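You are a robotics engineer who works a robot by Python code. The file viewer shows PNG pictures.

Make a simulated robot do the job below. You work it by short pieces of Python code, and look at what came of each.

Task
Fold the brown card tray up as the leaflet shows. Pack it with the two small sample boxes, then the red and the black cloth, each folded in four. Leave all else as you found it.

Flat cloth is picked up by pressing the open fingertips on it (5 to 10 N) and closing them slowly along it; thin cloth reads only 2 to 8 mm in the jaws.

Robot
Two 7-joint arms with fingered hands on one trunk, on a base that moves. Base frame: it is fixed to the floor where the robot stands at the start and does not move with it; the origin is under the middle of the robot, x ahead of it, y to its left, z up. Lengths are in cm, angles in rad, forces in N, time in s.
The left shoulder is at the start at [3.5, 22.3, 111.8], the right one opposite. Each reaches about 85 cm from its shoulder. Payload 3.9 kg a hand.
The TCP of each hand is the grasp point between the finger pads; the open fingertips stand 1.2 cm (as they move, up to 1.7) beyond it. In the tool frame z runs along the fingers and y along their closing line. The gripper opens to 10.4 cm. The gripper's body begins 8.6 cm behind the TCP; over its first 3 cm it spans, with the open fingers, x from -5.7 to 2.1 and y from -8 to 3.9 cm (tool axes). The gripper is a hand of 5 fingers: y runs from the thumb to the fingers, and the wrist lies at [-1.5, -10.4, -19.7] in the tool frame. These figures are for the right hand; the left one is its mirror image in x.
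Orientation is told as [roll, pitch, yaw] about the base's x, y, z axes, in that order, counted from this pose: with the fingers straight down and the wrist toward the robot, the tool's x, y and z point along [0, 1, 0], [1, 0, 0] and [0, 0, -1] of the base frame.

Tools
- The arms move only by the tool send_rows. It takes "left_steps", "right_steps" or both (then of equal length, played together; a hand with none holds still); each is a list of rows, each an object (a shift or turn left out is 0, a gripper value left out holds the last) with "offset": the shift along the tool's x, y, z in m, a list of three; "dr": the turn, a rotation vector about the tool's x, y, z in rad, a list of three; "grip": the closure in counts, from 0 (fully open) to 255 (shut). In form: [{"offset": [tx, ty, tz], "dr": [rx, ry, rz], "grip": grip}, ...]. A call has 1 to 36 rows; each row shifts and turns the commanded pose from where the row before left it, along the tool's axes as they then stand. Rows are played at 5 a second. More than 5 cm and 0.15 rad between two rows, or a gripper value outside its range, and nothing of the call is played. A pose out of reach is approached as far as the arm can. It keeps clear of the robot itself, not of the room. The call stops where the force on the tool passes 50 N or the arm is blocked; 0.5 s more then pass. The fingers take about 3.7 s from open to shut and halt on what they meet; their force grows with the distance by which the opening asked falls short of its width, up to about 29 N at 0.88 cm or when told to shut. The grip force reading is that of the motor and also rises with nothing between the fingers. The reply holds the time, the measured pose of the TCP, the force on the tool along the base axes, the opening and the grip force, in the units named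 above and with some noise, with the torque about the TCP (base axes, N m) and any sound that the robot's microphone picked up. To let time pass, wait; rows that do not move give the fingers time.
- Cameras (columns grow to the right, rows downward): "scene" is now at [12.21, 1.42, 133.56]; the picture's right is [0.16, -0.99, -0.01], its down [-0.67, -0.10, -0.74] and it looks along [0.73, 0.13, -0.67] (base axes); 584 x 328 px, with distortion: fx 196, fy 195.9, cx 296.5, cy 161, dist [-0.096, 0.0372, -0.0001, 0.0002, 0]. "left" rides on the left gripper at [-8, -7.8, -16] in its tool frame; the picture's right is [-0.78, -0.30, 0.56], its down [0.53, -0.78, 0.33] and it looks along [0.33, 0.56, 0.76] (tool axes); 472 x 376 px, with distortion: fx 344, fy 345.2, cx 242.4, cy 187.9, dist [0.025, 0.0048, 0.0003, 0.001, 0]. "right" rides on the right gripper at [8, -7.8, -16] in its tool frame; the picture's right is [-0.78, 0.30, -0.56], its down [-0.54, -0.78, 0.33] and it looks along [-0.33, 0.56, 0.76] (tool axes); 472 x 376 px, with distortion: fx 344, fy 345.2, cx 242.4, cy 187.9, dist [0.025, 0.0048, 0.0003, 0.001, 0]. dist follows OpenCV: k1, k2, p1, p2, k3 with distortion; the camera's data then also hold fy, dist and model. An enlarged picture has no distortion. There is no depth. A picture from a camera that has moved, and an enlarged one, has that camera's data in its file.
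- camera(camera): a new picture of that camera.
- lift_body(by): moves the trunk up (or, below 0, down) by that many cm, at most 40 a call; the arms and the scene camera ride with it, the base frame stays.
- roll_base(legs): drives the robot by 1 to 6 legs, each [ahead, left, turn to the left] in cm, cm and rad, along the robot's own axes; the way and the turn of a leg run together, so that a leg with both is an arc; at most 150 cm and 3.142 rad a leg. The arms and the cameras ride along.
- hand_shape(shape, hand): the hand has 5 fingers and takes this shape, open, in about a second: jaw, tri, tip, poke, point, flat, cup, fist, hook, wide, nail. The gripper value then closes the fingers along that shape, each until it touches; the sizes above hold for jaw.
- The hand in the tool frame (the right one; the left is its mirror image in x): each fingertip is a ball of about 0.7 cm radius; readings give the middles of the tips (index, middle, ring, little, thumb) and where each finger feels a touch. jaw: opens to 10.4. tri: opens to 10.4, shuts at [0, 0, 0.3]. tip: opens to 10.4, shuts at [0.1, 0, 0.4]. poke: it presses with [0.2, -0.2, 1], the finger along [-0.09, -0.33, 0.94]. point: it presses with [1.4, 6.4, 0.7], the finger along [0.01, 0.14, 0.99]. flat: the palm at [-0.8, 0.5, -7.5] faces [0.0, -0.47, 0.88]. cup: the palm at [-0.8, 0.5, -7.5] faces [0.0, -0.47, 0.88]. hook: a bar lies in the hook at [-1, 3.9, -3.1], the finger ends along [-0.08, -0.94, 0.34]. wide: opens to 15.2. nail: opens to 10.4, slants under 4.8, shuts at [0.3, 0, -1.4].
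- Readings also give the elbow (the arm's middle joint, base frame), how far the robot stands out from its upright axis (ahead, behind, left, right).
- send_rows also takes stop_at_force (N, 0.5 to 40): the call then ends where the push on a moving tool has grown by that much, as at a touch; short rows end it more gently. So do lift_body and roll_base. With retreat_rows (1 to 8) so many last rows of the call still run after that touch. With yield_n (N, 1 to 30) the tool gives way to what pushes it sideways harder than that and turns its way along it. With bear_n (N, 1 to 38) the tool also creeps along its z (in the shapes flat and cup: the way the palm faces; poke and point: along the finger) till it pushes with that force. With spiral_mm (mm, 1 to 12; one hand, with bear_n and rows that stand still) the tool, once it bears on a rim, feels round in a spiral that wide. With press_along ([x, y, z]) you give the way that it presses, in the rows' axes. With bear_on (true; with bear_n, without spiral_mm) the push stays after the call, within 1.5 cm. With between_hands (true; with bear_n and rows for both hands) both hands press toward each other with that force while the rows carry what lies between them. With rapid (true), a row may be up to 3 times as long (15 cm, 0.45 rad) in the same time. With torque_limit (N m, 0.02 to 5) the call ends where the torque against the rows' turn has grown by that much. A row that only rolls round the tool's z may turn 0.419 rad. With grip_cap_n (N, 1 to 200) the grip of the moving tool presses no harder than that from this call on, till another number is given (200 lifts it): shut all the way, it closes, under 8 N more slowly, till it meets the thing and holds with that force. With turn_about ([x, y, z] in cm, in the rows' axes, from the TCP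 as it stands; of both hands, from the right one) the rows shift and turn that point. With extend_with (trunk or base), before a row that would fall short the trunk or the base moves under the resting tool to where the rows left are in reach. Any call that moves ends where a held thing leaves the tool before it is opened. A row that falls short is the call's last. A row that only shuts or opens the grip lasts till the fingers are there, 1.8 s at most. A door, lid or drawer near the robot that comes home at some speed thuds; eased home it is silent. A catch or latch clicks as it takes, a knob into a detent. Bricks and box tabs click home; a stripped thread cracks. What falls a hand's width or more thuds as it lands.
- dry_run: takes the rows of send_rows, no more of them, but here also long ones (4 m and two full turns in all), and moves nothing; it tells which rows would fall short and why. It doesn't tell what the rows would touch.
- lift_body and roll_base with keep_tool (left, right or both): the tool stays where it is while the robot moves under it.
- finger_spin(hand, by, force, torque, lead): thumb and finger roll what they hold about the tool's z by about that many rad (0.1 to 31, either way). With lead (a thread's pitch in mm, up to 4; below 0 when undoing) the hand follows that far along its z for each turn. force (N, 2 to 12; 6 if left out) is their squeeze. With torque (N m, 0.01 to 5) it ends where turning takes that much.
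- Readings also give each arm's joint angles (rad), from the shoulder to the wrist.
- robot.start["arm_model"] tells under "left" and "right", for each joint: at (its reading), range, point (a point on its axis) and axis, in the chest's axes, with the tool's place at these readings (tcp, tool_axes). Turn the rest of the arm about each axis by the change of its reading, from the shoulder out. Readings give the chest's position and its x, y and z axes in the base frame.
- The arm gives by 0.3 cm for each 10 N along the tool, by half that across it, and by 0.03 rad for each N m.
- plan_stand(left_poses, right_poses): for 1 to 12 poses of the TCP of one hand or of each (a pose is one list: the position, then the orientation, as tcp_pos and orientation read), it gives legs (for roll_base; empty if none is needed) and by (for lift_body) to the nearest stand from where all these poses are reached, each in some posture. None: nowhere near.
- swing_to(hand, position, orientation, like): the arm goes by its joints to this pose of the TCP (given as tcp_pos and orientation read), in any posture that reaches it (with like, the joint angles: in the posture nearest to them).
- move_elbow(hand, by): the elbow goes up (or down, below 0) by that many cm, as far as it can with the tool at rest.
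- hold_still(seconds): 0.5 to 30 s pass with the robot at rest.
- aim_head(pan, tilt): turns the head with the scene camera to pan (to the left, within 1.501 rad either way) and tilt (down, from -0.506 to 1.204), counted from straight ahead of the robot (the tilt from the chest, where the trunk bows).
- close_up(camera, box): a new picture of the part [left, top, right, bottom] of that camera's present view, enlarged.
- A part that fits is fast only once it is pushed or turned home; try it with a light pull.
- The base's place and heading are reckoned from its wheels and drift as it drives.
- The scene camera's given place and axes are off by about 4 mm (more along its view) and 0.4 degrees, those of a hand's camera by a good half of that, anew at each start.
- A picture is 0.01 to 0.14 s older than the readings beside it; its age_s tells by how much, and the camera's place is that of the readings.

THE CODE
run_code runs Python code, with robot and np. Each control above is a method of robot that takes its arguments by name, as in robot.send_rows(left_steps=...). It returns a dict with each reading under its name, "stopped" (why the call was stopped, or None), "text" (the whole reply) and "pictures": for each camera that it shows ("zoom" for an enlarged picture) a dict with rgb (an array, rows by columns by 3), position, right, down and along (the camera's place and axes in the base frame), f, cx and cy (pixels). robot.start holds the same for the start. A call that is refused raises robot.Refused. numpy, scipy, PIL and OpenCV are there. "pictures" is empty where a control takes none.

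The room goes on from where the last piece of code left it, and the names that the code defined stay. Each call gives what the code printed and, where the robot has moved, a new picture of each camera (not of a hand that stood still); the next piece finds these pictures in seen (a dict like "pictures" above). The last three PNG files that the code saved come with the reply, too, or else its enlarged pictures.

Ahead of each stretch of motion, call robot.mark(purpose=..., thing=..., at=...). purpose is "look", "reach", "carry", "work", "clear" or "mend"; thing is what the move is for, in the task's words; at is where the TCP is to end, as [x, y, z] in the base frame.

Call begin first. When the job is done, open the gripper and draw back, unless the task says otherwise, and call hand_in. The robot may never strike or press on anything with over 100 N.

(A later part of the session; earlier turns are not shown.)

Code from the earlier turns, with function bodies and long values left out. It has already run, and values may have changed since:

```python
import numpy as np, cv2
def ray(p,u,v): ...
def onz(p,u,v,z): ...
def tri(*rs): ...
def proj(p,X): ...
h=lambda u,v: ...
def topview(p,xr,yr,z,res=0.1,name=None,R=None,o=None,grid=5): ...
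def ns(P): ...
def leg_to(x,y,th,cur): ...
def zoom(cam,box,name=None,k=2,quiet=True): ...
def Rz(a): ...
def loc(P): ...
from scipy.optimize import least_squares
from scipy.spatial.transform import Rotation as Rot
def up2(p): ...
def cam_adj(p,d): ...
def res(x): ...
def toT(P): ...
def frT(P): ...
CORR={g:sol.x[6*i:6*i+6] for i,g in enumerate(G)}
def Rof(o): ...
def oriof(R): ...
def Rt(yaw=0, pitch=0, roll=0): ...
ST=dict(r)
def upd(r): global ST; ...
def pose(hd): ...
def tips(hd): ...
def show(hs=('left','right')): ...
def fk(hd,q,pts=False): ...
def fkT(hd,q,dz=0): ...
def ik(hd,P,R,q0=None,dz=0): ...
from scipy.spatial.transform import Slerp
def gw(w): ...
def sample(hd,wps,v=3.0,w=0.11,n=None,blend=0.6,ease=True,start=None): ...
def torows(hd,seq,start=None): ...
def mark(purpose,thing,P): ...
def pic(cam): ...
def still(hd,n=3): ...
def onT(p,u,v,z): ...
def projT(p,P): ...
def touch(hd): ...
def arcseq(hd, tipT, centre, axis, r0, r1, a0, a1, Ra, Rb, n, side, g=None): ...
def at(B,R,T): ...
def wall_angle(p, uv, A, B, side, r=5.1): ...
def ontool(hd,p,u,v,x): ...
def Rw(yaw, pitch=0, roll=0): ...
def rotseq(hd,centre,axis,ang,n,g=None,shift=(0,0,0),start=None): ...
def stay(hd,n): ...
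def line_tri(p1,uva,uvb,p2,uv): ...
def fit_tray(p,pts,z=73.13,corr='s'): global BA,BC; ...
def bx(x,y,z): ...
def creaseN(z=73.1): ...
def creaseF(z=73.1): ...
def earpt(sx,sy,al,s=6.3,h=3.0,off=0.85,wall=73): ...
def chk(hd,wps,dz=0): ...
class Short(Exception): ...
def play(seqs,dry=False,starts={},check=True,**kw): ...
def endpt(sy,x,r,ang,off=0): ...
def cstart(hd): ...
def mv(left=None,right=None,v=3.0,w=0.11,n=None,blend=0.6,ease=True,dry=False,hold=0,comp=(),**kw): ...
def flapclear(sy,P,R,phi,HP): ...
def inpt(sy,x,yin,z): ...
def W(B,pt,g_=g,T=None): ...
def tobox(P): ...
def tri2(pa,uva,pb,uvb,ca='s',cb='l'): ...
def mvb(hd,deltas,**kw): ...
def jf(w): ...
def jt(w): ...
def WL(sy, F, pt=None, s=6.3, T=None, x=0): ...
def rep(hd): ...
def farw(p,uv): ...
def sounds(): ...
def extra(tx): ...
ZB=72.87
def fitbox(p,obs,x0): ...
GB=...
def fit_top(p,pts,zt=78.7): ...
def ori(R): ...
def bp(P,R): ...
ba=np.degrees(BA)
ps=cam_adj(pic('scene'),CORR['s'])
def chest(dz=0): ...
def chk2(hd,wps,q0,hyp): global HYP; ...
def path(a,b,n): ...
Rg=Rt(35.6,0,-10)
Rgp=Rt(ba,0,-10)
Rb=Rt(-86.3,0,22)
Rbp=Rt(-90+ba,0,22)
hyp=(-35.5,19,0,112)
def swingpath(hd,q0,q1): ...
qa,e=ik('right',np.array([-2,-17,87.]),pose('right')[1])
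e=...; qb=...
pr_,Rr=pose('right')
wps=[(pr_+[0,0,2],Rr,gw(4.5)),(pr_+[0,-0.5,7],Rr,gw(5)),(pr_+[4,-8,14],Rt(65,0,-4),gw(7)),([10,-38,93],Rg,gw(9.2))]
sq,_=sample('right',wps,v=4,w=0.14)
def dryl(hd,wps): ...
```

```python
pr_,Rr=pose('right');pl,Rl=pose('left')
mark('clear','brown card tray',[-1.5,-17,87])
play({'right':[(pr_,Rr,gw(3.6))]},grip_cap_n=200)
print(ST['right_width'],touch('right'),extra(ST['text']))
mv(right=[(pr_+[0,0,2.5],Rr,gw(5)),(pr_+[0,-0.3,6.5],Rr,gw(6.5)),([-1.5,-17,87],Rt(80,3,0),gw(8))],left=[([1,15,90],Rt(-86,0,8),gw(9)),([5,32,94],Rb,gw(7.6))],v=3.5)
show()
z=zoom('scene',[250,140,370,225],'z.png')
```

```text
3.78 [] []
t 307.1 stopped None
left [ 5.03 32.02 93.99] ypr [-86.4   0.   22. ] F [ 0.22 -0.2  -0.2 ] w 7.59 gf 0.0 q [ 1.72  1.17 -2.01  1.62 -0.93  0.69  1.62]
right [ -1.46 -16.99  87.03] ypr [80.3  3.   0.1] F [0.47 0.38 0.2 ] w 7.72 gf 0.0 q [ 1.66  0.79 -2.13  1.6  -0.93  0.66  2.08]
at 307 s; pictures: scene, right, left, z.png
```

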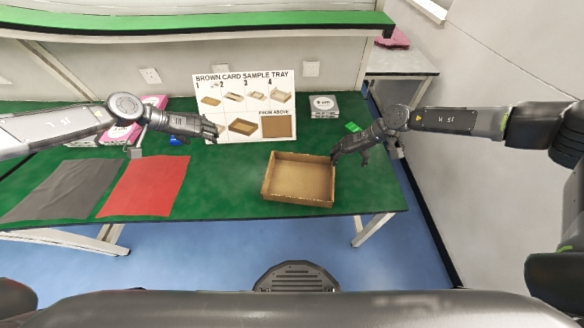

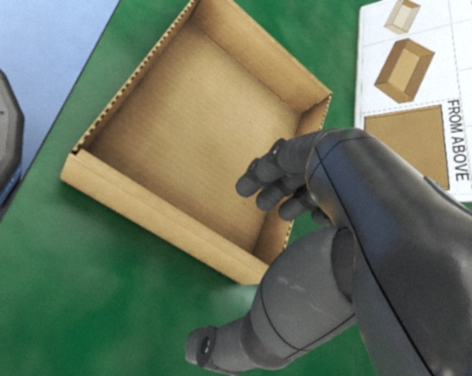

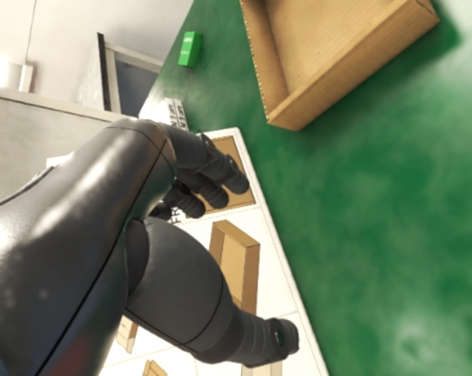

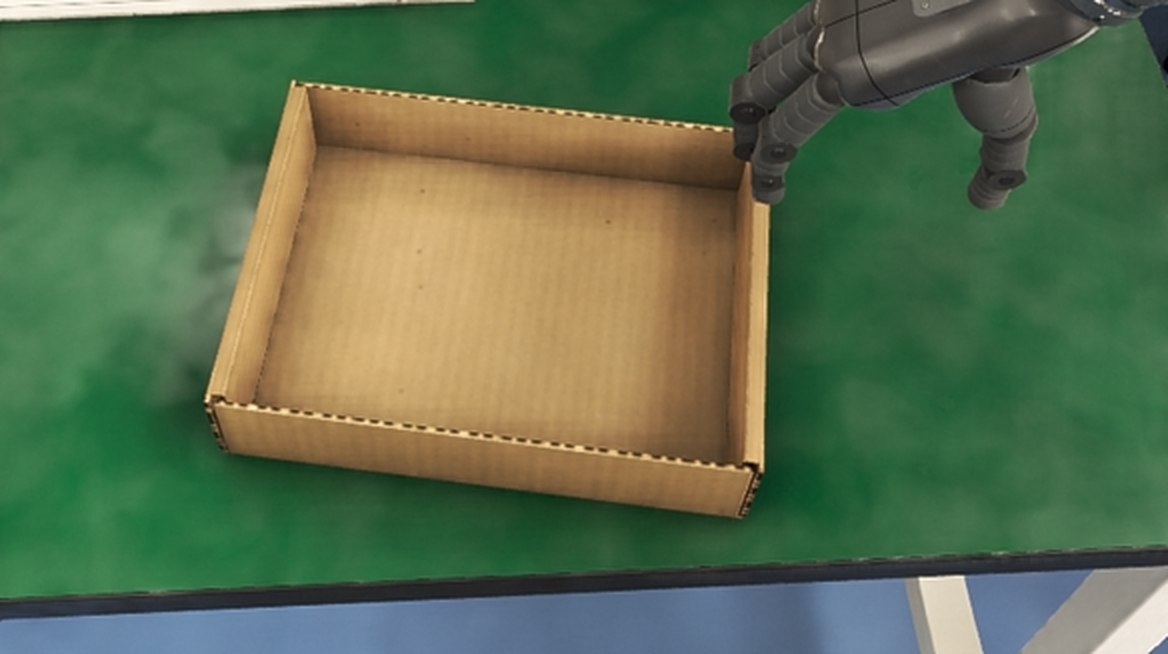

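```python
zoom('scene',[250,150,298,204],'z1.png');zoom('scene',[305,150,353,212],'z2.png')
PG=np.array([GB[0],GB[1],74.2])
mark('reach','green sample box',PG)
t_=bp([10,-40,93],Rg)
r=upd(robot.swing_to(hand='right',position=t_[:3],orientation=t_[3:],like=[1.0,0.9,-0.9,1.33,1.35,-1.0,-0.55]));show()
cur=ST['robot x, y, heading'];tg=frT([-35.5,19,0])
leg=leg_to(tg[0],tg[1],cur[2],cur);print(leg)
r=upd(robot.roll_base(legs=[leg]));print(r['stopped'],ST['robot x, y, heading'],extra(r['text']))
if not r['stopped']:
    r=upd(robot.lift_body(by=-9));print(r['stopped'],extra(r['text']))
show();print(toT(ST['chest position']))
```

```text
t 310.8 stopped None
left [ 5.06 31.89 94.03] ypr [-86.4  -0.   21.9] F [ 0.78 -0.03 -0.1 ] w 7.55 gf 0.0 q [ 1.72  1.16 -2.01  1.62 -0.93  0.69  1.63]
right [ 10.05 -39.97  92.98] ypr [35.9  0.1 -9.9] F [-0.02  0.28  0.3 ] w 7.72 gf 0.1 q [ 0.97  0.96 -0.84  1.27  1.39 -1.02 -0.61]
[10.04780607805405, 16.591517813139145, 0.0]
None [85.28, -86.08, 0.683] []
None []
t 314.9 stopped None
left [16.13 47.42 85.19] ypr [-86.8   0.   22.1] F [ 0.62  0.25 -0.4 ] w 7.55 gf 0.0 q [ 1.31  1.25 -1.39  1.71 -1.22  0.84  1.8 ]
right [ 20.65 -24.54  84.14] ypr [35.3  0.1 -9.8] F [0.13 0.29 0.3 ] w 7.72 gf 0.1 q [ 0.84  0.91 -0.5   1.38  1.23 -1.17 -0.6 ]
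[-35.77  18.47 112.26]
at 315 s; pictures: scene, right, left, z1.png, z2.png
```

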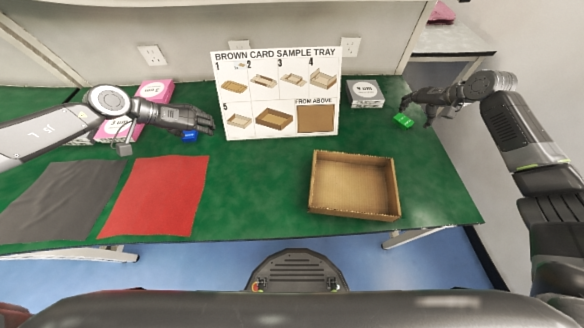

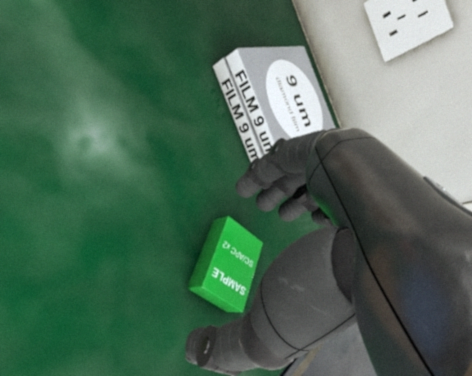

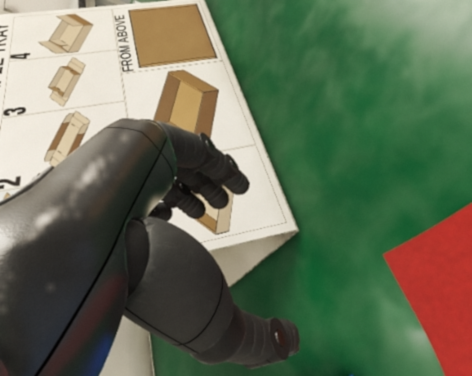

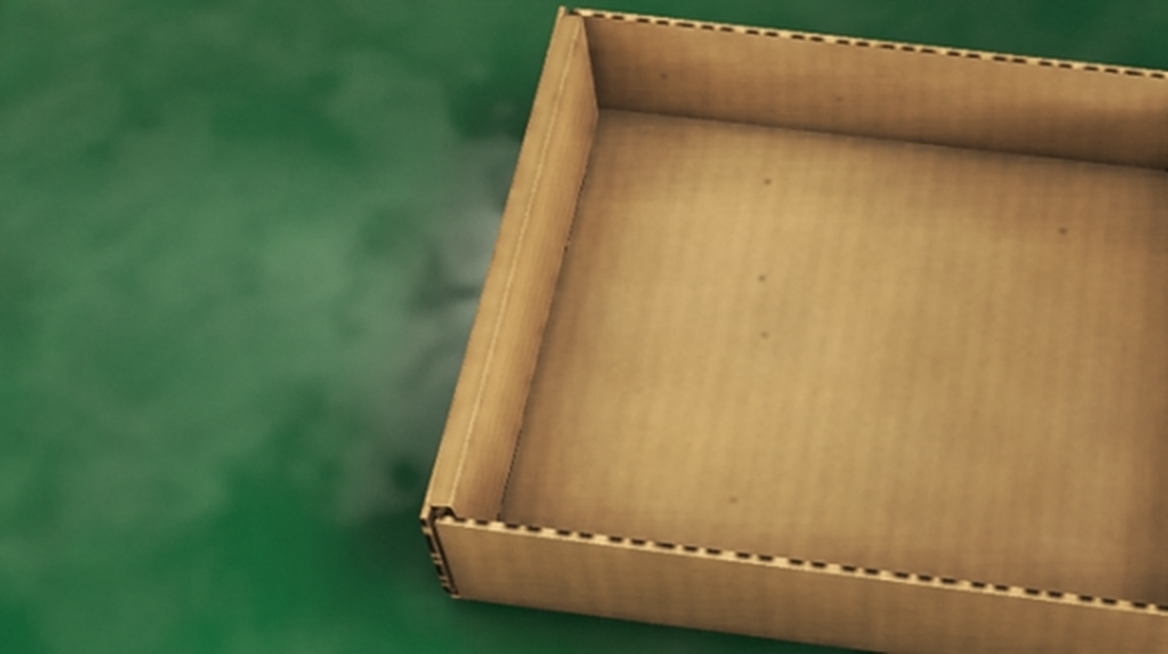

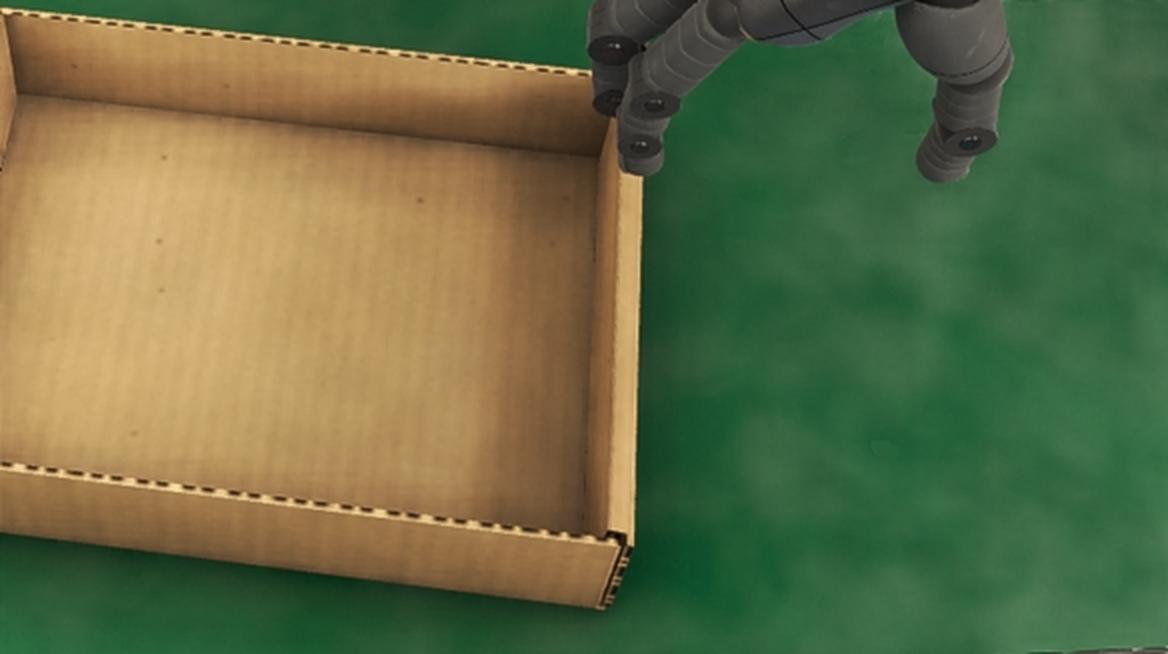

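```python
zg=zoom('right',[150,200,310,328],'zg.png');zb=zoom('scene',[166,120,214,147],'zb.png');zt=zoom('scene',[285,145,425,224],'zt.png')
zg2=zoom('scene',[380,107,428,134])
```

```text
at 315 s; pictures: zg.png, zb.png, zt.png
```

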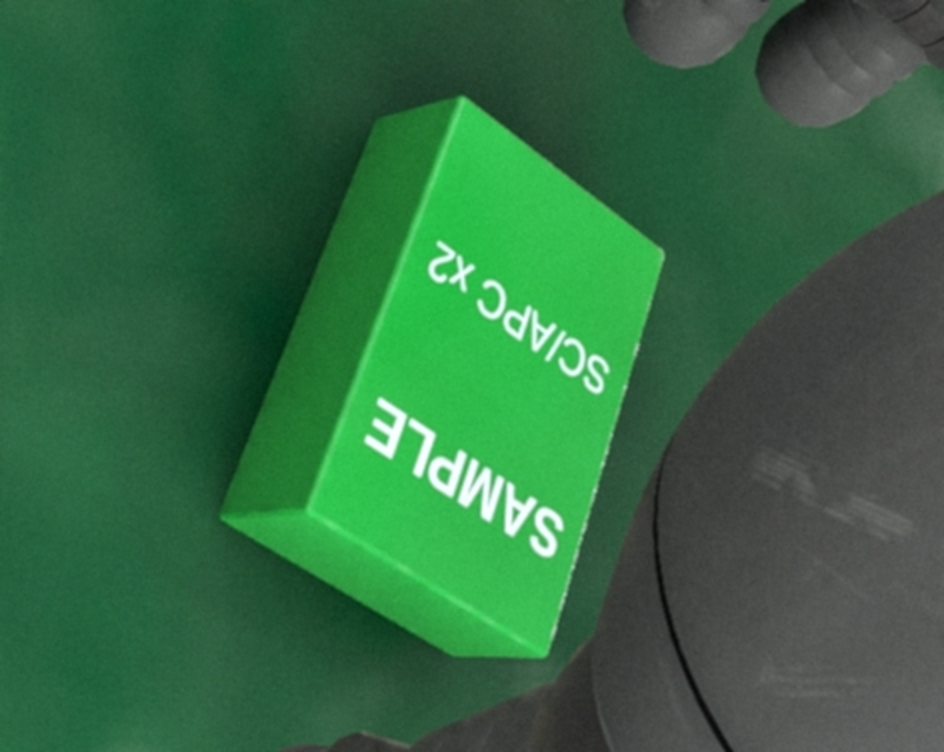

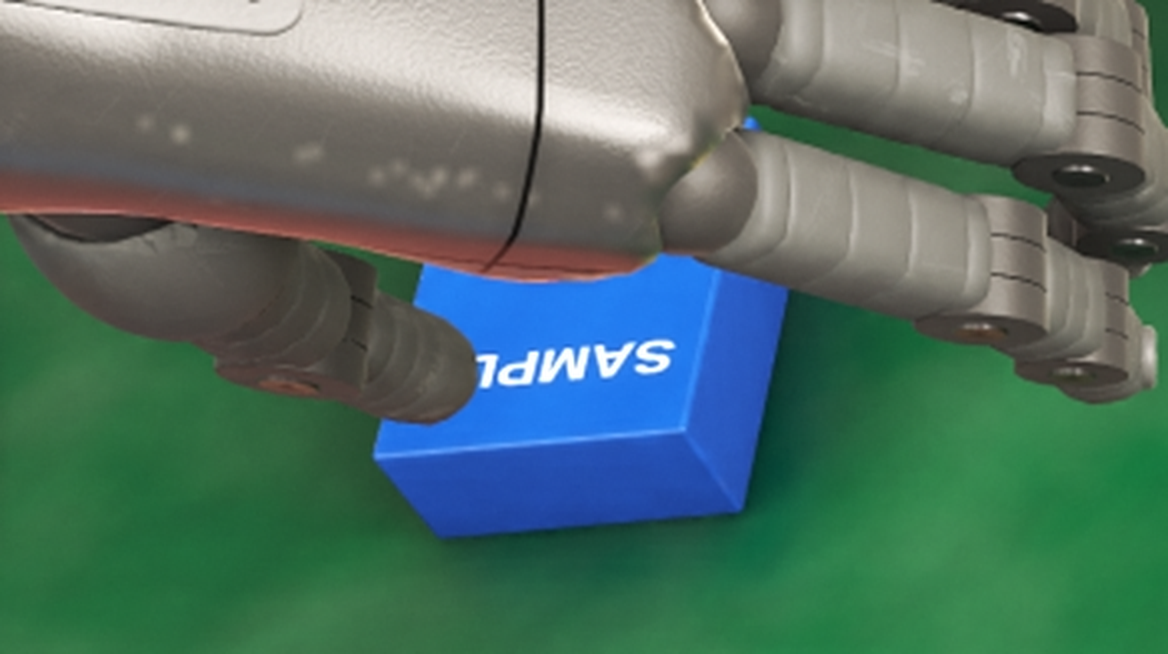

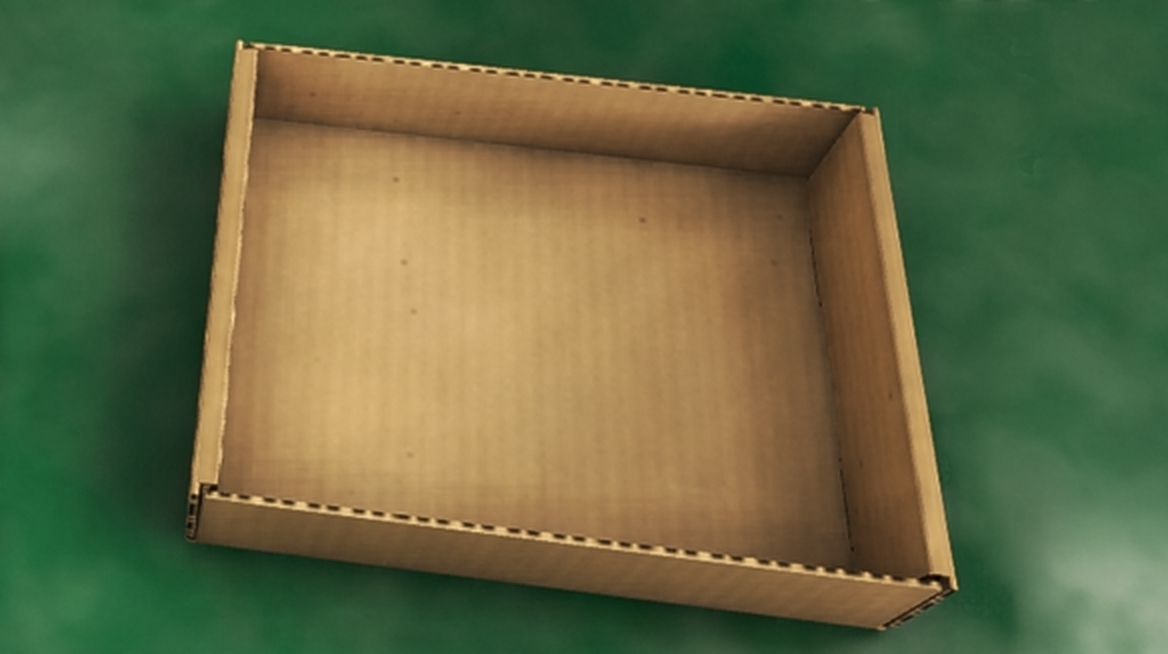

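```python
def fitbox2(p,obs,x0,corr,zb=None,dims=(7,5,2.1)):
    p=cam_adj(p,CORR[corr])
    def f(x):
        cx,cy,a,z0=x;out=[]
        for (sx,sy,t_),uv in obs.items():
            P=np.r_[Rz(a)[:2,:2]@[sx*dims[0]/2,sy*dims[1]/2]+[cx,cy],(zb or z0)+t_*dims[2]];out+=list(projT(p,P)[0]-uv)
        return out+[z0-73 if zb else 0]
    s=least_squares(f,x0);print(s.x.round(2),np.degrees(s.x[2]).round(1),np.abs(s.fun).max().round(1));return s.x
og={(1,-1,1):(665,251),(1,1,1):(462,96),(-1,1,1):(308,512),(-1,-1,1):(548,656),(1,1,0):(375,120),(-1,1,0):(220,518),(-1,-1,0):(450,655)}
fitbox2(zg,og,[28,-28,.6,73],'r');GB=fitbox2(zg,og,[28,-28,.6,73],'r',73.0)
BB=fitbox2(zb,{(1,-1,1):(752,116),(-1,1,1):(374,458),(-1,-1,1):(684,428),(-1,1,0):(440,538),(-1,-1,0):(742,512)},[26,57,0,73],'s',ZB)
x=fit_top(zt,[((-10.05,12.95,0),(190,494)),((-10.05,-12.95,0),(957,590)),((10.05,-12.95,0),(878,108)),((10.05,12.95,0),(238,41)),((-10.05,12.95,72.9),(186,541)),((-10.05,-12.95,72.9),(882,630)),((9.73,-12.08,73.13),(807,178))])
BC=x[:2];BA=x[2];ba=np.degrees(BA)
pc=cam_adj(zt,CORR['s'])
print([tobox(onT(pc,*uv,zz)).round(2) for uv,zz in[((807,178),73.13),((852,550),73.13),((255,118),73.13),((857,112),x[3]),((928,574),x[3]),((258,50),x[3]),((219,484),x[3])]])
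```

```text
[ 28.39 -28.23   0.63  72.69] 36.1 5.9
[ 28.16 -28.14   0.63  73.  ] 36.0 6.5
[26.4  57.3   0.07 73.  ] 3.9 2.9
[ 0.79 -0.83 -0.19 78.24] -10.6 6.2
[array([  9.41, -12.08,  73.13]), array([ -7.05, -12.03,  73.13]), array([ 9.34, 11.89, 73.13]), array([  9.53, -12.17,  78.24]), array([ -9.44, -12.25,  78.24]), array([ 9.39, 12.19, 78.24]), array([-9.5 , 12.06, 78.24])]
at 315 s; pictures: none, as the robot has not moved
```

```python
Rg=Rt(36,0,-10);Rb=Rt(-86.2,0,22)
PG=np.array([28.2,-28.15,74.5]);PB=np.array([26.3,57.35,74.5])
Rw_=[(PG+[-0.8,0.3,5.5],Rg,gw(9.3)),(PG+[0,0,2.5],Rg,gw(9.3)),(PG,Rg,gw(9.3))]
Lw=[(PB+[-1.2,-0.5,6],Rb,gw(7.6)),(PB+[0,0,2.5],Rb,gw(7.6)),(PB,Rb,gw(7.6))]
mark('reach','green and blue sample boxes',PG)
mv(left=Lw,right=Rw_,v=2.0,blend=0.5)
show();print(tips('right').round(2),tips('left').round(2))
```

```text
t 318.4 stopped None
left [26.36 57.35 74.36] ypr [-86.4  -0.4  21.8] F [ 0.15 -0.13  2.8 ] w 7.5 gf 0.0 q [ 1.18  0.86 -1.28  0.75 -0.96  1.08  1.12]
right [ 28.29 -28.12  74.41] ypr [ 35.9   0.1 -10.2] F [-0.02  0.28  0.7 ] w 9.02 gf 0.0 q [ 1.07  0.59 -0.53  0.58  1.24 -1.   -1.14]
  > left_touch: [[-0.92, 4.83, 1.13], -, -, -, -]
[[ 32.39 -24.54  73.87]
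 [ 33.27 -25.95  74.22]
 [ 34.29 -27.27  74.73]
 [ 34.83 -28.29  76.74]
 [ 23.91 -31.3   74.14]] [[26.2  52.87 73.75]
 [27.88 52.9  74.38]
 [29.18 52.96 75.44]
 [30.16 52.91 77.32]
 [26.17 61.91 74.01]]
at 318 s; pictures: scene, right, left
```

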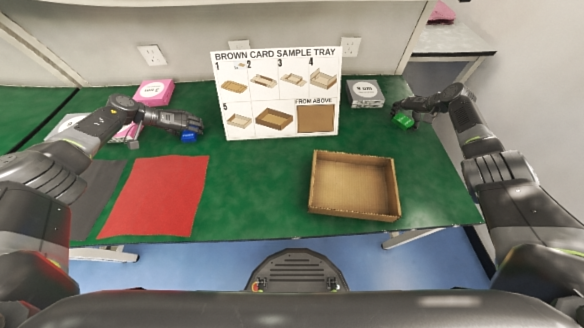

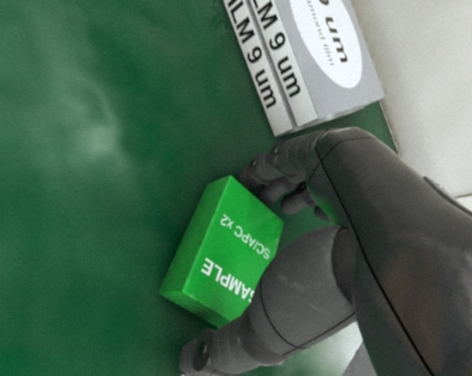

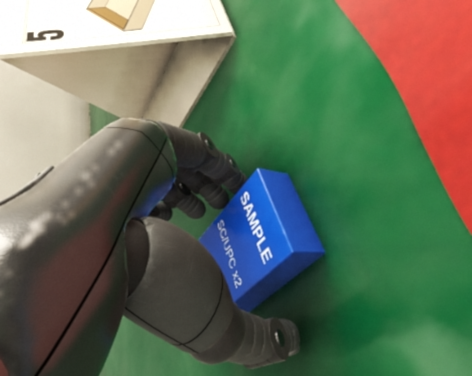

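```python
pl,Rl=pose('left');pr_,Rr=pose('right')
play({'left':[(pl+[0,0,0.2],Rl,gw(6.8)),(pl+[0,0,0.2],Rl,255)],'right':[(pr_+[0,0,0.05],Rr,gw(8.4)),(pr_+[0,0,0.05],Rr,255)]},grip_cap_n=10)
show();print(touch('right'),touch('left'))
```

```text
t 320.3 stopped None
left [26.37 57.37 74.47] ypr [-86.2  -0.2  21.8] F [ 0.64 -0.04  0.9 ] w 4.64 gf 10.1 q [ 1.18  0.86 -1.28  0.76 -0.96  1.07  1.12]
right [ 28.29 -28.14  74.47] ypr [ 35.9   0.1 -10.2] F [-0.02  0.42  0.4 ] w 6.51 gf 10.2 q [ 1.07  0.6  -0.53  0.59  1.24 -1.   -1.13]
  > left_touch: [[-0.64, 2.77, 0.52], [1.15, 2.76, 0.4], [2.76, 2.68, 0.33], -, [-0.1, -2.19, 0.33]]
  > right_touch: [[0.52, 3.57, 0.38], [-1.03, 3.52, 0.31], [-2.27, 3.5, -0.13], -, [0.11, -3.36, 0.27]]
[(0, [30.92, -25.69, 74.0]), (1, [31.77, -26.94, 74.34]), (2, [32.42, -27.88, 74.99]), (4, [25.53, -30.06, 74.19])] [(0, [26.15, 54.58, 73.76]), (1, [27.77, 54.69, 74.53]), (2, [29.23, 54.87, 75.2]), (4, [26.26, 59.55, 74.12])]
at 320 s; pictures: scene, right, left
```

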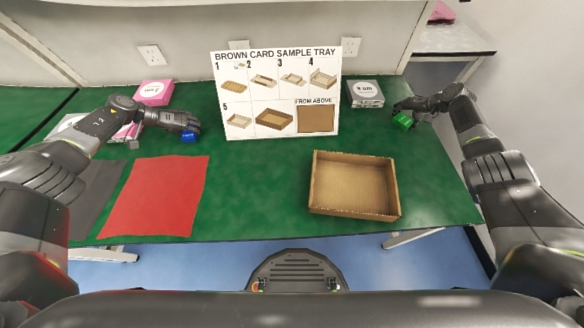

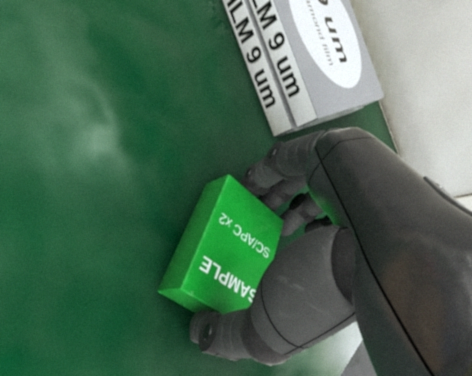

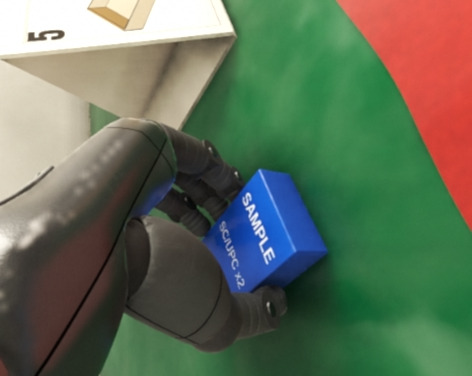

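```python
pl,Rl=pose('left');pr_,Rr=pose('right')
Rgp=Rt(ba,0,-10);Rbp=Rt(-90+ba,0,22)
QG=bx(2.8,8.5,74.8);QB=bx(-4.7,7.0,74.8)
Rw_=[(pr_+[-0.5,0.3,4],Rg,255),([21,-20,83],Rt(25,0,-10),255),(QG+[1.5,-4,8.5],Rgp,255),(QG+[0,0,5.8],Rgp,255)]
Lw=[(pl+[-0.5,0,4],Rb,255),([18,54,82.5],Rb,255),([7,41,83],Rt(-92,0,22),255)]
mark('carry','green sample box',QG)
mv(left=Lw,right=Rw_,v=3.2,blend=0.7)
show();z=zoom('scene',[270,130,410,209],'z.png')
```

```text
t 324.9 stopped None
left [ 6.95 41.04 82.97] ypr [-92.    0.1  22. ] F [ 0.57 -0.11 -0.5 ] w 4.64 gf 9.9 q [ 1.19  1.34 -1.39  2.08 -1.45  0.71  2.02]
right [ 5.04  6.84 80.65] ypr [-10.3  -0.3  -9.8] F [0.2  0.22 0.2 ] w 6.49 gf 10.0 q [ 0.77  0.4  -1.06  2.15  0.14 -2.    1.12]
  > left_touch: [[-0.56, 2.67, 0.38], [1.13, 2.61, 0.44], [2.63, 2.7, 0.3], -, [-0.03, -2.21, 0.16]]
  > right_touch: [[0.49, 3.46, 0.36], [-1.09, 3.55, 0.33], [-2.09, 3.45, -0.1], -, [0.09, -3.39, 0.29]]
at 325 s; pictures: scene, right, left, z.png
```

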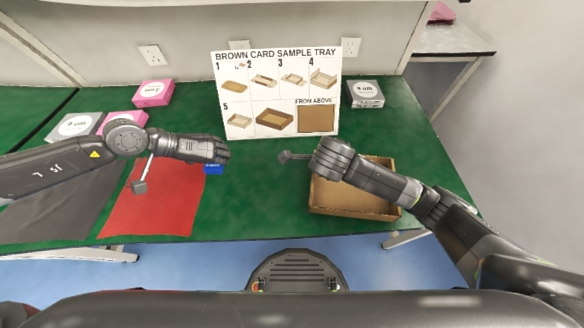

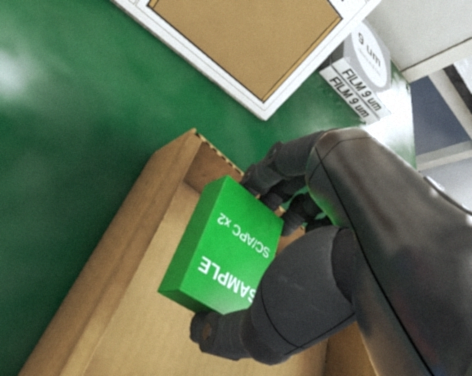

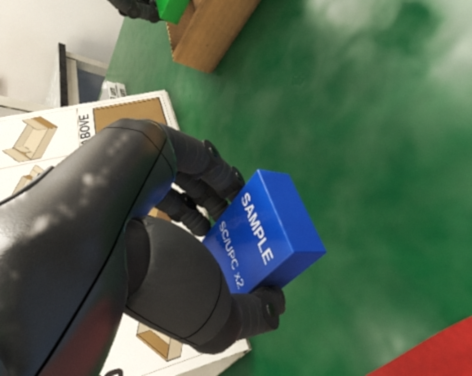

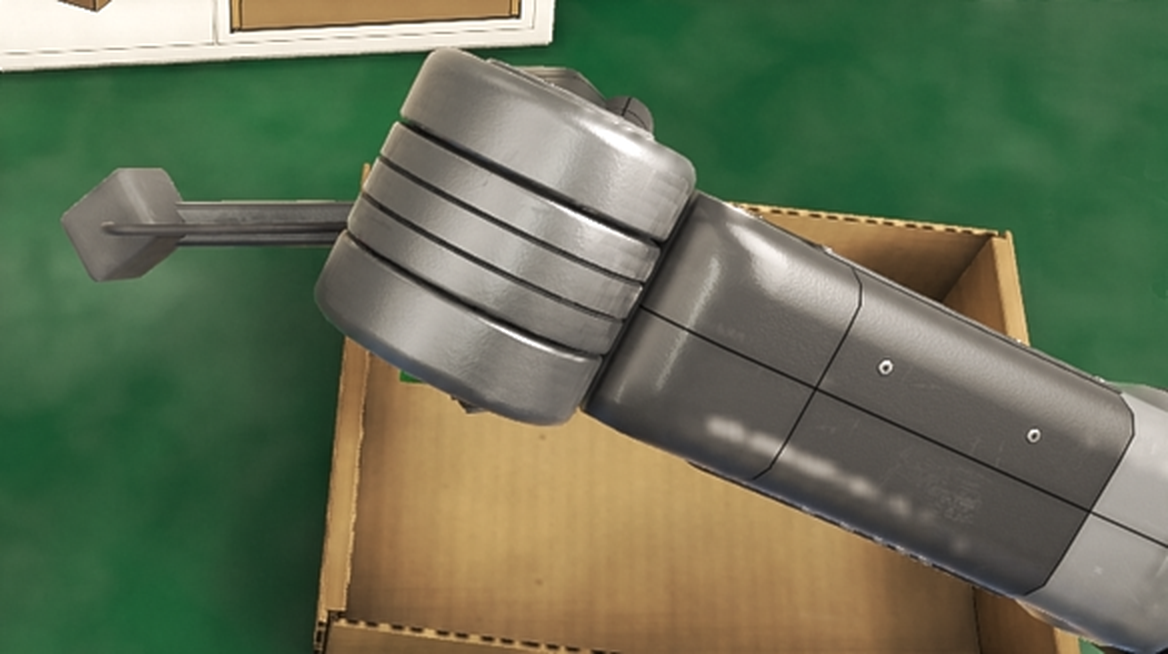

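```python
pr=cam_adj(seen['right'],CORR['r'])
print('wall corner',tobox(onT(pr,195,129,78.4)).round(2),'left wall inner top',tobox(onT(pr,152,243,78.4)).round(2))
pr_,Rr=pose('right')
print('box',[tobox(onT(pr,*uv,pr_[2]+0.63)).round(2) for uv in[(228,175),(184,296),(283,221)]])
mv(right=[(QG+[0,0,1.0],Rgp,255)],v=1.4,stop_at_force=4);show()
if not ST['stopped']:
    mv(right=[(QG+[0,0,-0.35],Rgp,255)],v=0.25,ease=False,stop_at_force=2);show()
rep('right')
```

```text
wall corner [ 9.64 12.86 78.4 ] left wall inner top [ 1.57 11.93 78.4 ]
box [array([ 6.21, 10.88, 81.28]), array([-0.85, 10.56, 81.28]), array([ 6.35,  5.85, 81.28])]
t 327.4 stopped None
left [ 6.95 41.04 82.98] ypr [-92.    0.1  22. ] F [ 0.3  -0.27 -0.4 ] w 4.64 gf 10.0 q [ 1.19  1.34 -1.39  2.08 -1.45  0.71  2.02]
right [ 5.02  7.07 75.76] ypr [-11.    0.3 -10.1] F [0.55 0.31 0.1 ] w 6.49 gf 9.6 q [ 0.69  0.41 -1.11  2.06  0.07 -1.89  1.15]
  > left_touch: [[-0.57, 2.66, 0.43], [1.13, 2.68, 0.36], [2.62, 2.75, 0.34], -, [-0.02, -2.21, 0.12]]
  > right_touch: [[0.6, 3.47, 0.46], [-1.06, 3.47, 0.37], [-2.14, 3.44, -0.15], -, [0.1, -3.42, 0.26]]
t 329.3 stopped stopped in row 6 (right hand): the force on the tool changed by as much as was asked; the commanded pose now lies on the row's line, as far along as the tool got
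left [ 6.94 41.03 82.97] ypr [-92.    0.1  22. ] F [ 0.36 -0.19 -0.5 ] w 4.64 gf 9.8 q [ 1.19  1.34 -1.39  2.08 -1.45  0.71  2.02]
right [ 5.16  7.02 74.66] ypr [-10.3  -0.2 -10. ] F [-0.09  0.35  0.5 ] w 6.49 gf 9.9 q [ 0.68  0.42 -1.12  2.05  0.05 -1.84  1.16]
  > left_touch: [[-0.6, 2.66, 0.43], [1.08, 2.64, 0.4], [2.63, 2.8, 0.22], -, [0.01, -2.25, 0.36]]
  > right_touch: [[0.58, 3.49, 0.38], [-1.03, 3.46, 0.47], [-2.33, 3.43, -0.08], -, [0.05, -3.46, 0.32]]
  > stopped in row 6 (right hand): the force on the tool changed by as much as was asked; the commanded pose now lies on the row's line, as far along as the tool got
[array([ 6.83,  9.05, 74.26]), array([ 6.82,  7.47, 74.39]), array([-1.1 ,  8.5 , 74.43])] [(0, array([ 6.34,  9.05, 74.2 ])), (1, array([ 6.31,  7.44, 74.39])), (2, array([ 6.29,  6.26, 75.15])), (4, array([-0.61,  8.5 , 74.33]))]
at 329 s; pictures: scene, right
```

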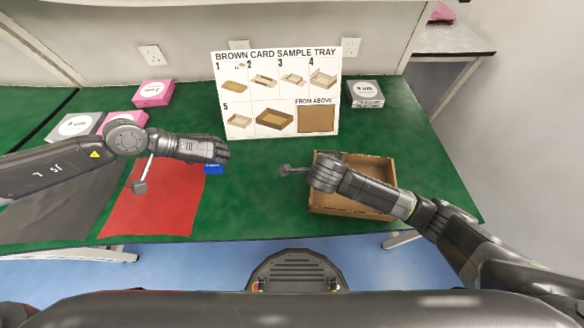

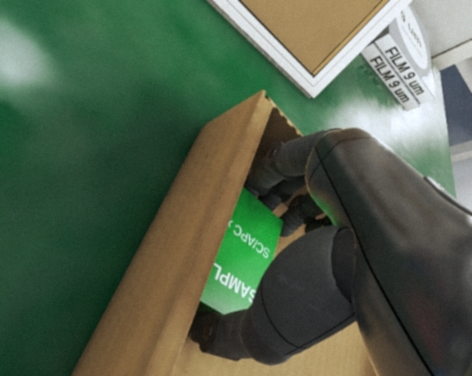

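```python
pr_,Rr=pose('right');pl,Rl=pose('left')
mark('clear','green sample box',[0,-16,86])
play({'right':[(pr_,Rr,gw(7.9))]},grip_cap_n=10);print(ST['right_width'],touch('right'))
Rw_=[(pr_+[0,-0.2,3],Rr,None),(pr_+[-0.3,-1.2,7.5],Rr,None),([3,-4,85],Rt(12,0,-5),None),([0,-16,86],Rt(45,0,0),gw(5))]
Lw=[([3,27,83],Rt(-96,0,22),255),(QB+[0.5,4,8],Rbp,255),(QB+[0,0,5.8],Rbp,255)]
Rs_,n1=sample('right',Rw_,v=3,w=0.12);Ls,n2=sample('left',Lw,v=3)
d=max(6,n1+3-n2);Ls=stay('left',d)+Ls;Rs_+=[Rs_[-1]]*(len(Ls)-len(Rs_));print(n1,n2,len(Ls))
mark('carry','blue sample box',QB)
play({'left':Ls,'right':Rs_});show();z=zoom('scene',[270,130,410,209],'z.png')
```

```text
7.99 []
13 14 20
t 335.7 stopped None
left [-2.44  6.74 80.56] ypr [-100.6    0.    22. ] F [ 0.5  -0.04 -0.4 ] w 4.64 gf 9.6 q [ 0.83  0.28 -1.21  2.09 -2.46  1.26  2.8 ]
right [ -0.06 -16.08  85.91] ypr [45.  -0.1 -0. ] F [0.47 0.52 0.3 ] w 4.99 gf 0.1 q [ 0.41  1.61 -0.57  2.13  1.72 -0.73 -0.42]
  > left_touch: [[-0.61, 2.78, 0.34], [1.12, 2.78, 0.31], [2.48, 2.77, 0.35], -, [-0.09, -2.29, 0.28]]
at 336 s; pictures: scene, right, left, z.png
```

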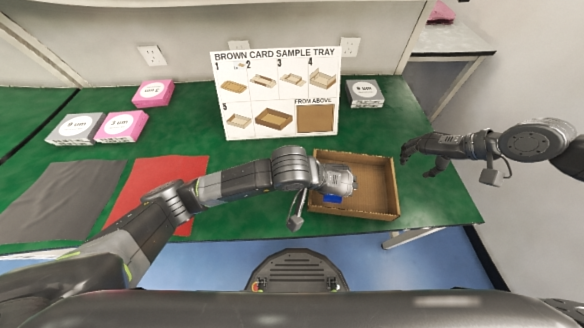

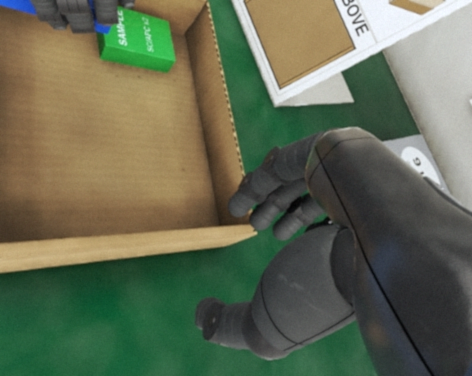

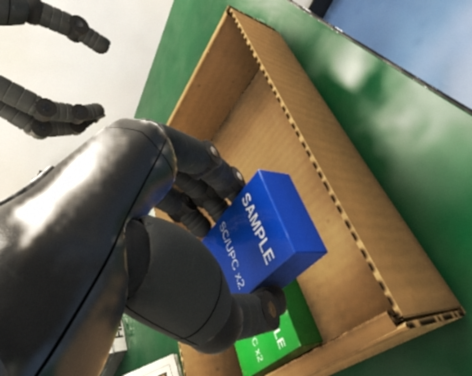

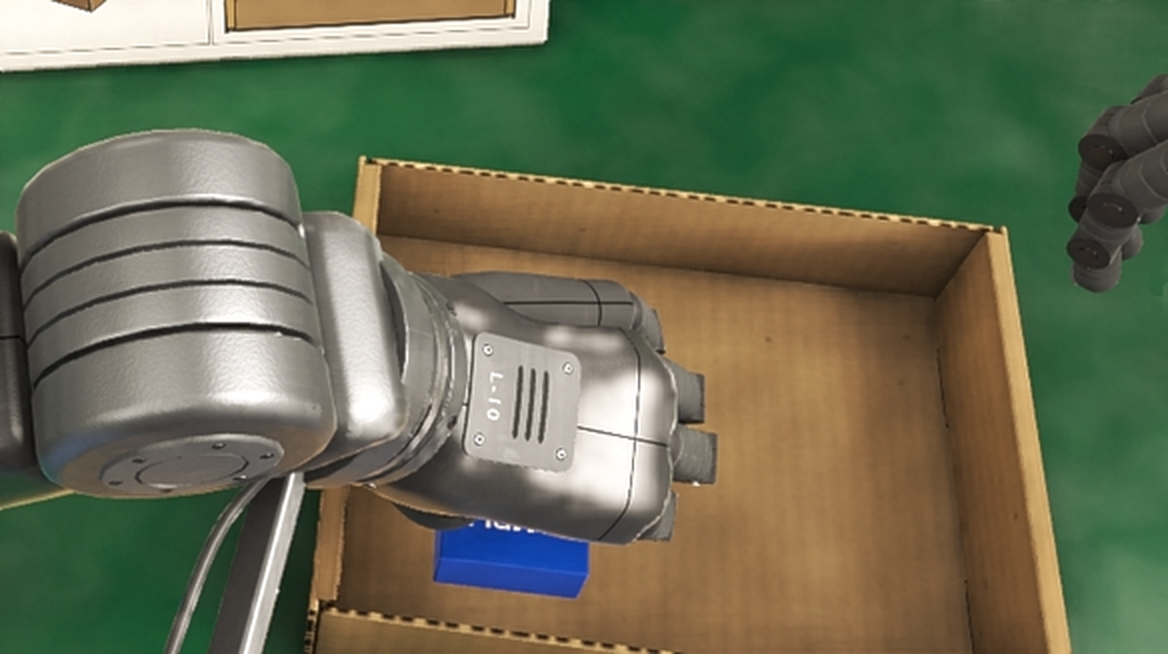

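```python
pr=cam_adj(seen['right'],CORR['r']);plc=cam_adj(seen['left'],CORR['l']);pz=cam_adj(z,CORR['s'])
print('green',[tobox(onT(pr,*uv,75.4)).round(2) for uv in[(107,48),(175,62),(169,21)]])
pl,Rl=pose('left')
print('blue',[tobox(onT(pz,*uv,pl[2]+0.63-0.17)).round(2) for uv in[(434,553),(588,567)]],tobox(onT(plc,259,169,pl[2]+.63)).round(2))
QB=bx(-4.8,7.2,74.8)
mv(left=[(QB+[0,0,1.0],Rbp,255)],v=1.4,stop_at_force=4);show()
if not ST['stopped']:
    mv(left=[(QB+[0,0,-0.35],Rbp,255)],v=0.25,ease=False,stop_at_force=2);show()
rep('left')
```

```text
green [array([-0.25,  5.75, 75.4 ]), array([ 6.49,  6.01, 75.4 ]), array([ 6.62, 11.17, 75.4 ])]
blue [array([-8.07,  9.15, 81.02]), array([-7.88,  3.99, 81.02])] [-8.38  4.18 81.19]
t 338.0 stopped None
left [-2.63  7.23 75.83] ypr [-100.6    0.1   22. ] F [ 0.55  0.31 -0.6 ] w 4.64 gf 9.7 q [ 0.75  0.31 -1.26  2.02 -2.52  1.14  2.76]
right [ -0.06 -16.08  85.92] ypr [45.  -0.1 -0. ] F [0.41 0.31 0.4 ] w 4.99 gf 0.1 q [ 0.4   1.61 -0.57  2.13  1.72 -0.73 -0.42]
  > left_touch: [[-0.58, 2.67, 0.42], [1.11, 2.73, 0.35], [2.62, 2.68, 0.27], -, [-0.04, -2.34, 0.24]]
t 339.8 stopped stopped in row 6 (left hand): the force on the tool changed by as much as was asked; the commanded pose now lies on the row's line, as far along as the tool got
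left [-2.58  7.11 74.79] ypr [-100.6   -0.    22. ] F [ 0.13  0.15 -0.4 ] w 4.64 gf 10.4 q [ 0.73  0.31 -1.26  2.   -2.54  1.12  2.74]
right [ -0.06 -16.09  85.9 ] ypr [45.  -0.1 -0. ] F [0.54 0.45 0.4 ] w 4.99 gf 0.1 q [ 0.4   1.61 -0.57  2.13  1.72 -0.73 -0.42]
  > left_touch: [[-0.63, 2.63, 0.47], [1.0, 2.57, 0.31], [2.7, 2.55, 0.15], -, [-0.11, -2.2, 0.33]]
  > stopped in row 6 (left hand): the force on the tool changed by as much as was asked; the commanded pose now lies on the row's line, as far along as the tool got
[array([-5.24,  4.09, 74.18]), array([-3.69,  3.98, 74.87]), array([-4.78, 10.15, 74.54])] [(0, array([-5.19,  4.56, 74.12])), (1, array([-3.74,  4.62, 74.88])), (2, array([-2.22,  4.63, 75.66])), (4, array([-4.76,  9.39, 74.44]))]
at 340 s; pictures: scene, left
```

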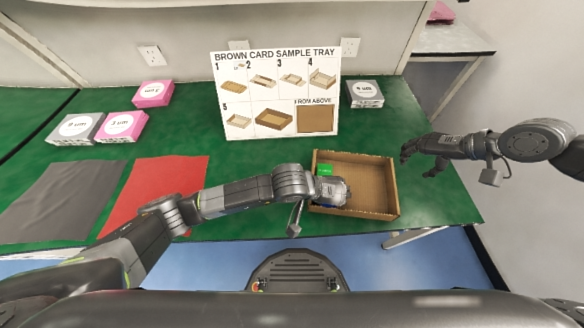

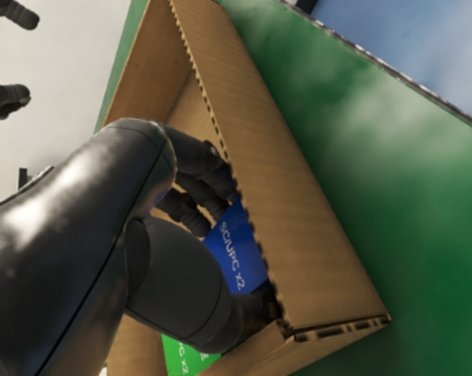

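```python
pl,Rl=pose('left')
mark('clear','blue sample box',[1,18,86])
play({'left':[(pl,Rl,gw(5.9))]});print(ST['left_width'],touch('left'))
mv(left=[(pl+[-0.2,-0.2,3],Rl,None),(pl+[-0.3,0,7.5],Rl,None),([1,18,86],Rt(-85,0,12),gw(5))],v=3);show()
zt=zoom('scene',[285,145,425,224],'zt.png')
cur=ST['robot x, y, heading'];tg=frT([-47,61,0])
mark('reach','red cloth',[-10,75,75])
r=upd(robot.roll_base(legs=[leg_to(tg[0],tg[1],cur[2],cur)]));print(r['stopped'],ST['robot x, y, heading'],extra(r['text']));show()
qb,e=ik('left',np.array([-7,80,86.]),Rt(-45),[0.73,0.54,-1.34,1.71,0.28,-1.03,1.02]);print(qb.round(2),e);swingpath('left',ST['left_joint angles'],qb)
```

```text
5.85 [(4, [-2.19, 12.44, 76.45])]
t 343.3 stopped None
left [ 1.   18.03 86.01] ypr [-85.3  -0.2  12.2] F [ 0.16 -0.27 -0.5 ] w 5.06 gf 0.0 q [ 0.75  0.45 -0.81  2.23 -2.22  1.51  2.88]
right [ -0.04 -16.08  85.91] ypr [45.  -0.1 -0. ] F [0.48 0.24 0.5 ] w 4.99 gf 0.0 q [ 0.4   1.61 -0.57  2.13  1.73 -0.73 -0.42]
None [46.89, -60.58, 0.666] []
t 346.2 stopped None
left [-10.6   61.62  85.95] ypr [-85.8   0.   12.2] F [ 0.14  0.01 -0.5 ] w 5.06 gf 0.0 q [ 0.75  0.45 -0.81  2.23 -2.22  1.51  2.89]
right [-11.99  27.54  85.86] ypr [44.3 -0.1  0.1] F [0.42 0.16 0.4 ] w 5.02 gf 0.1 q [ 0.4   1.61 -0.57  2.13  1.73 -0.73 -0.42]
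[ 1.    1.23 -1.08  2.29  1.13 -0.99  0.34] 0.0002759200495962148
[-11.  62.  86.] z [ 0.21  0.01 -0.98] elb [-22.  96.  89.]
[-16.  58.  89.] z [ 0.12 -0.32 -0.94] elb [-22.  99.  91.]
[-19.  56.  95.] z [-0.   -0.63 -0.78] elb [-22. 102.  93.]
[-18.  56. 102.] z [-0.01 -0.84 -0.54] elb [-23. 104.  95.]
[-13.  57. 106.] z [ 0.15 -0.91 -0.38] elb [-23. 107.  97.]
[ -5.  60. 106.] z [ 0.37 -0.83 -0.42] elb [-25. 109.  99.]
[ -0.  66. 100.] z [ 0.47 -0.6  -0.65] elb [-26. 111. 101.]
[-0. 73. 92.] z [ 0.33 -0.29 -0.9 ] elb [-28. 112. 103.]
[-7. 80. 86.] z [ 0.  0. -1.] elb [-30. 114. 105.]
at 346 s; pictures: scene, right, left, zt.png
```

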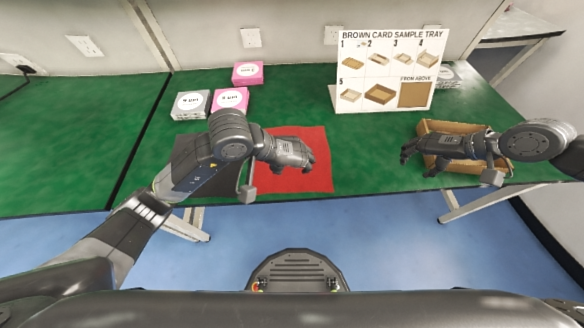

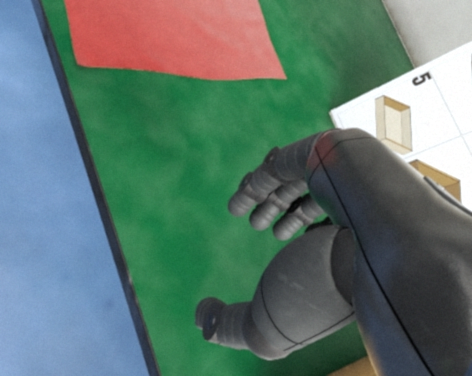

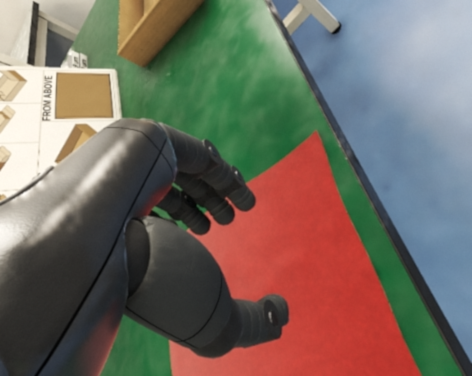

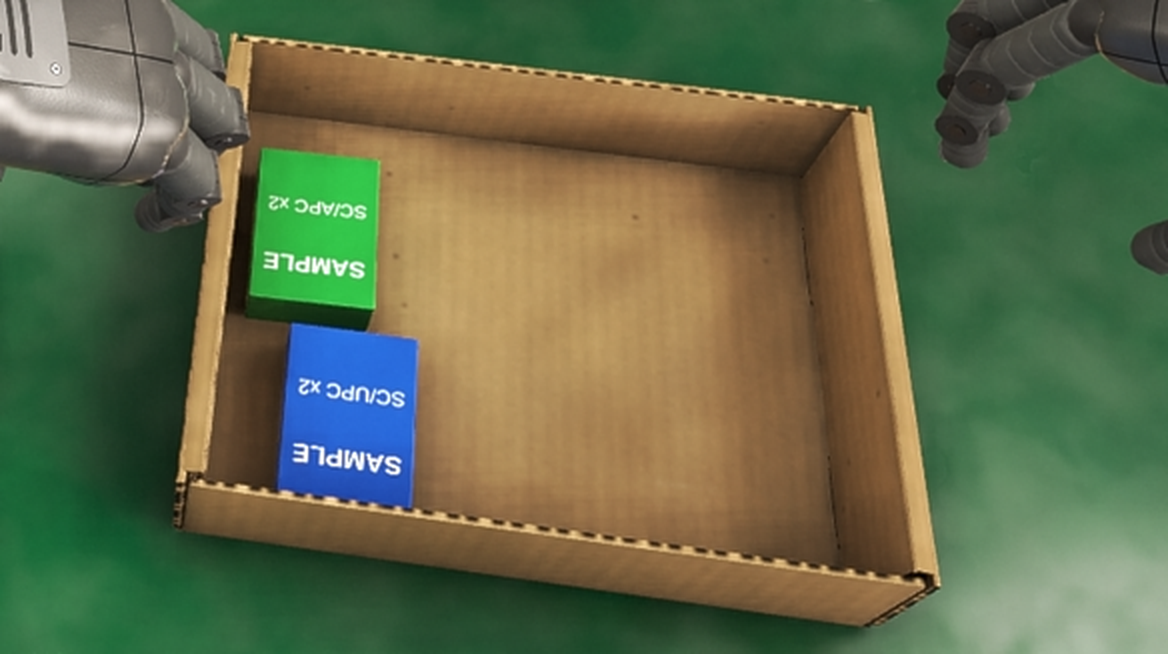

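```python
t_=bp([-8,81,84],Rt(-45))
r=upd(robot.swing_to(hand='left',position=t_[:3],orientation=t_[3:],like=[0.9,1.0,-1.1,2.25,0.9,-1.1,0.5]));show()
zc=zoom('scene',[200,112,380,213],'zc.png')
```

```text
t 351.6 stopped None
left [-8.03 80.98 83.96] ypr [-44.9   0.    0.3] F [ 0.2   0.22 -0.5 ] w 5.06 gf 0.1 q [ 0.89  1.26 -1.04  2.31  1.07 -0.94  0.33]
right [-12.04  27.73  85.95] ypr [44.3 -0.1 -0. ] F [0.4  0.45 0.5 ] w 5.02 gf 0.1 q [ 0.4   1.62 -0.57  2.13  1.73 -0.73 -0.42]
at 352 s; pictures: scene, left, zc.png
```

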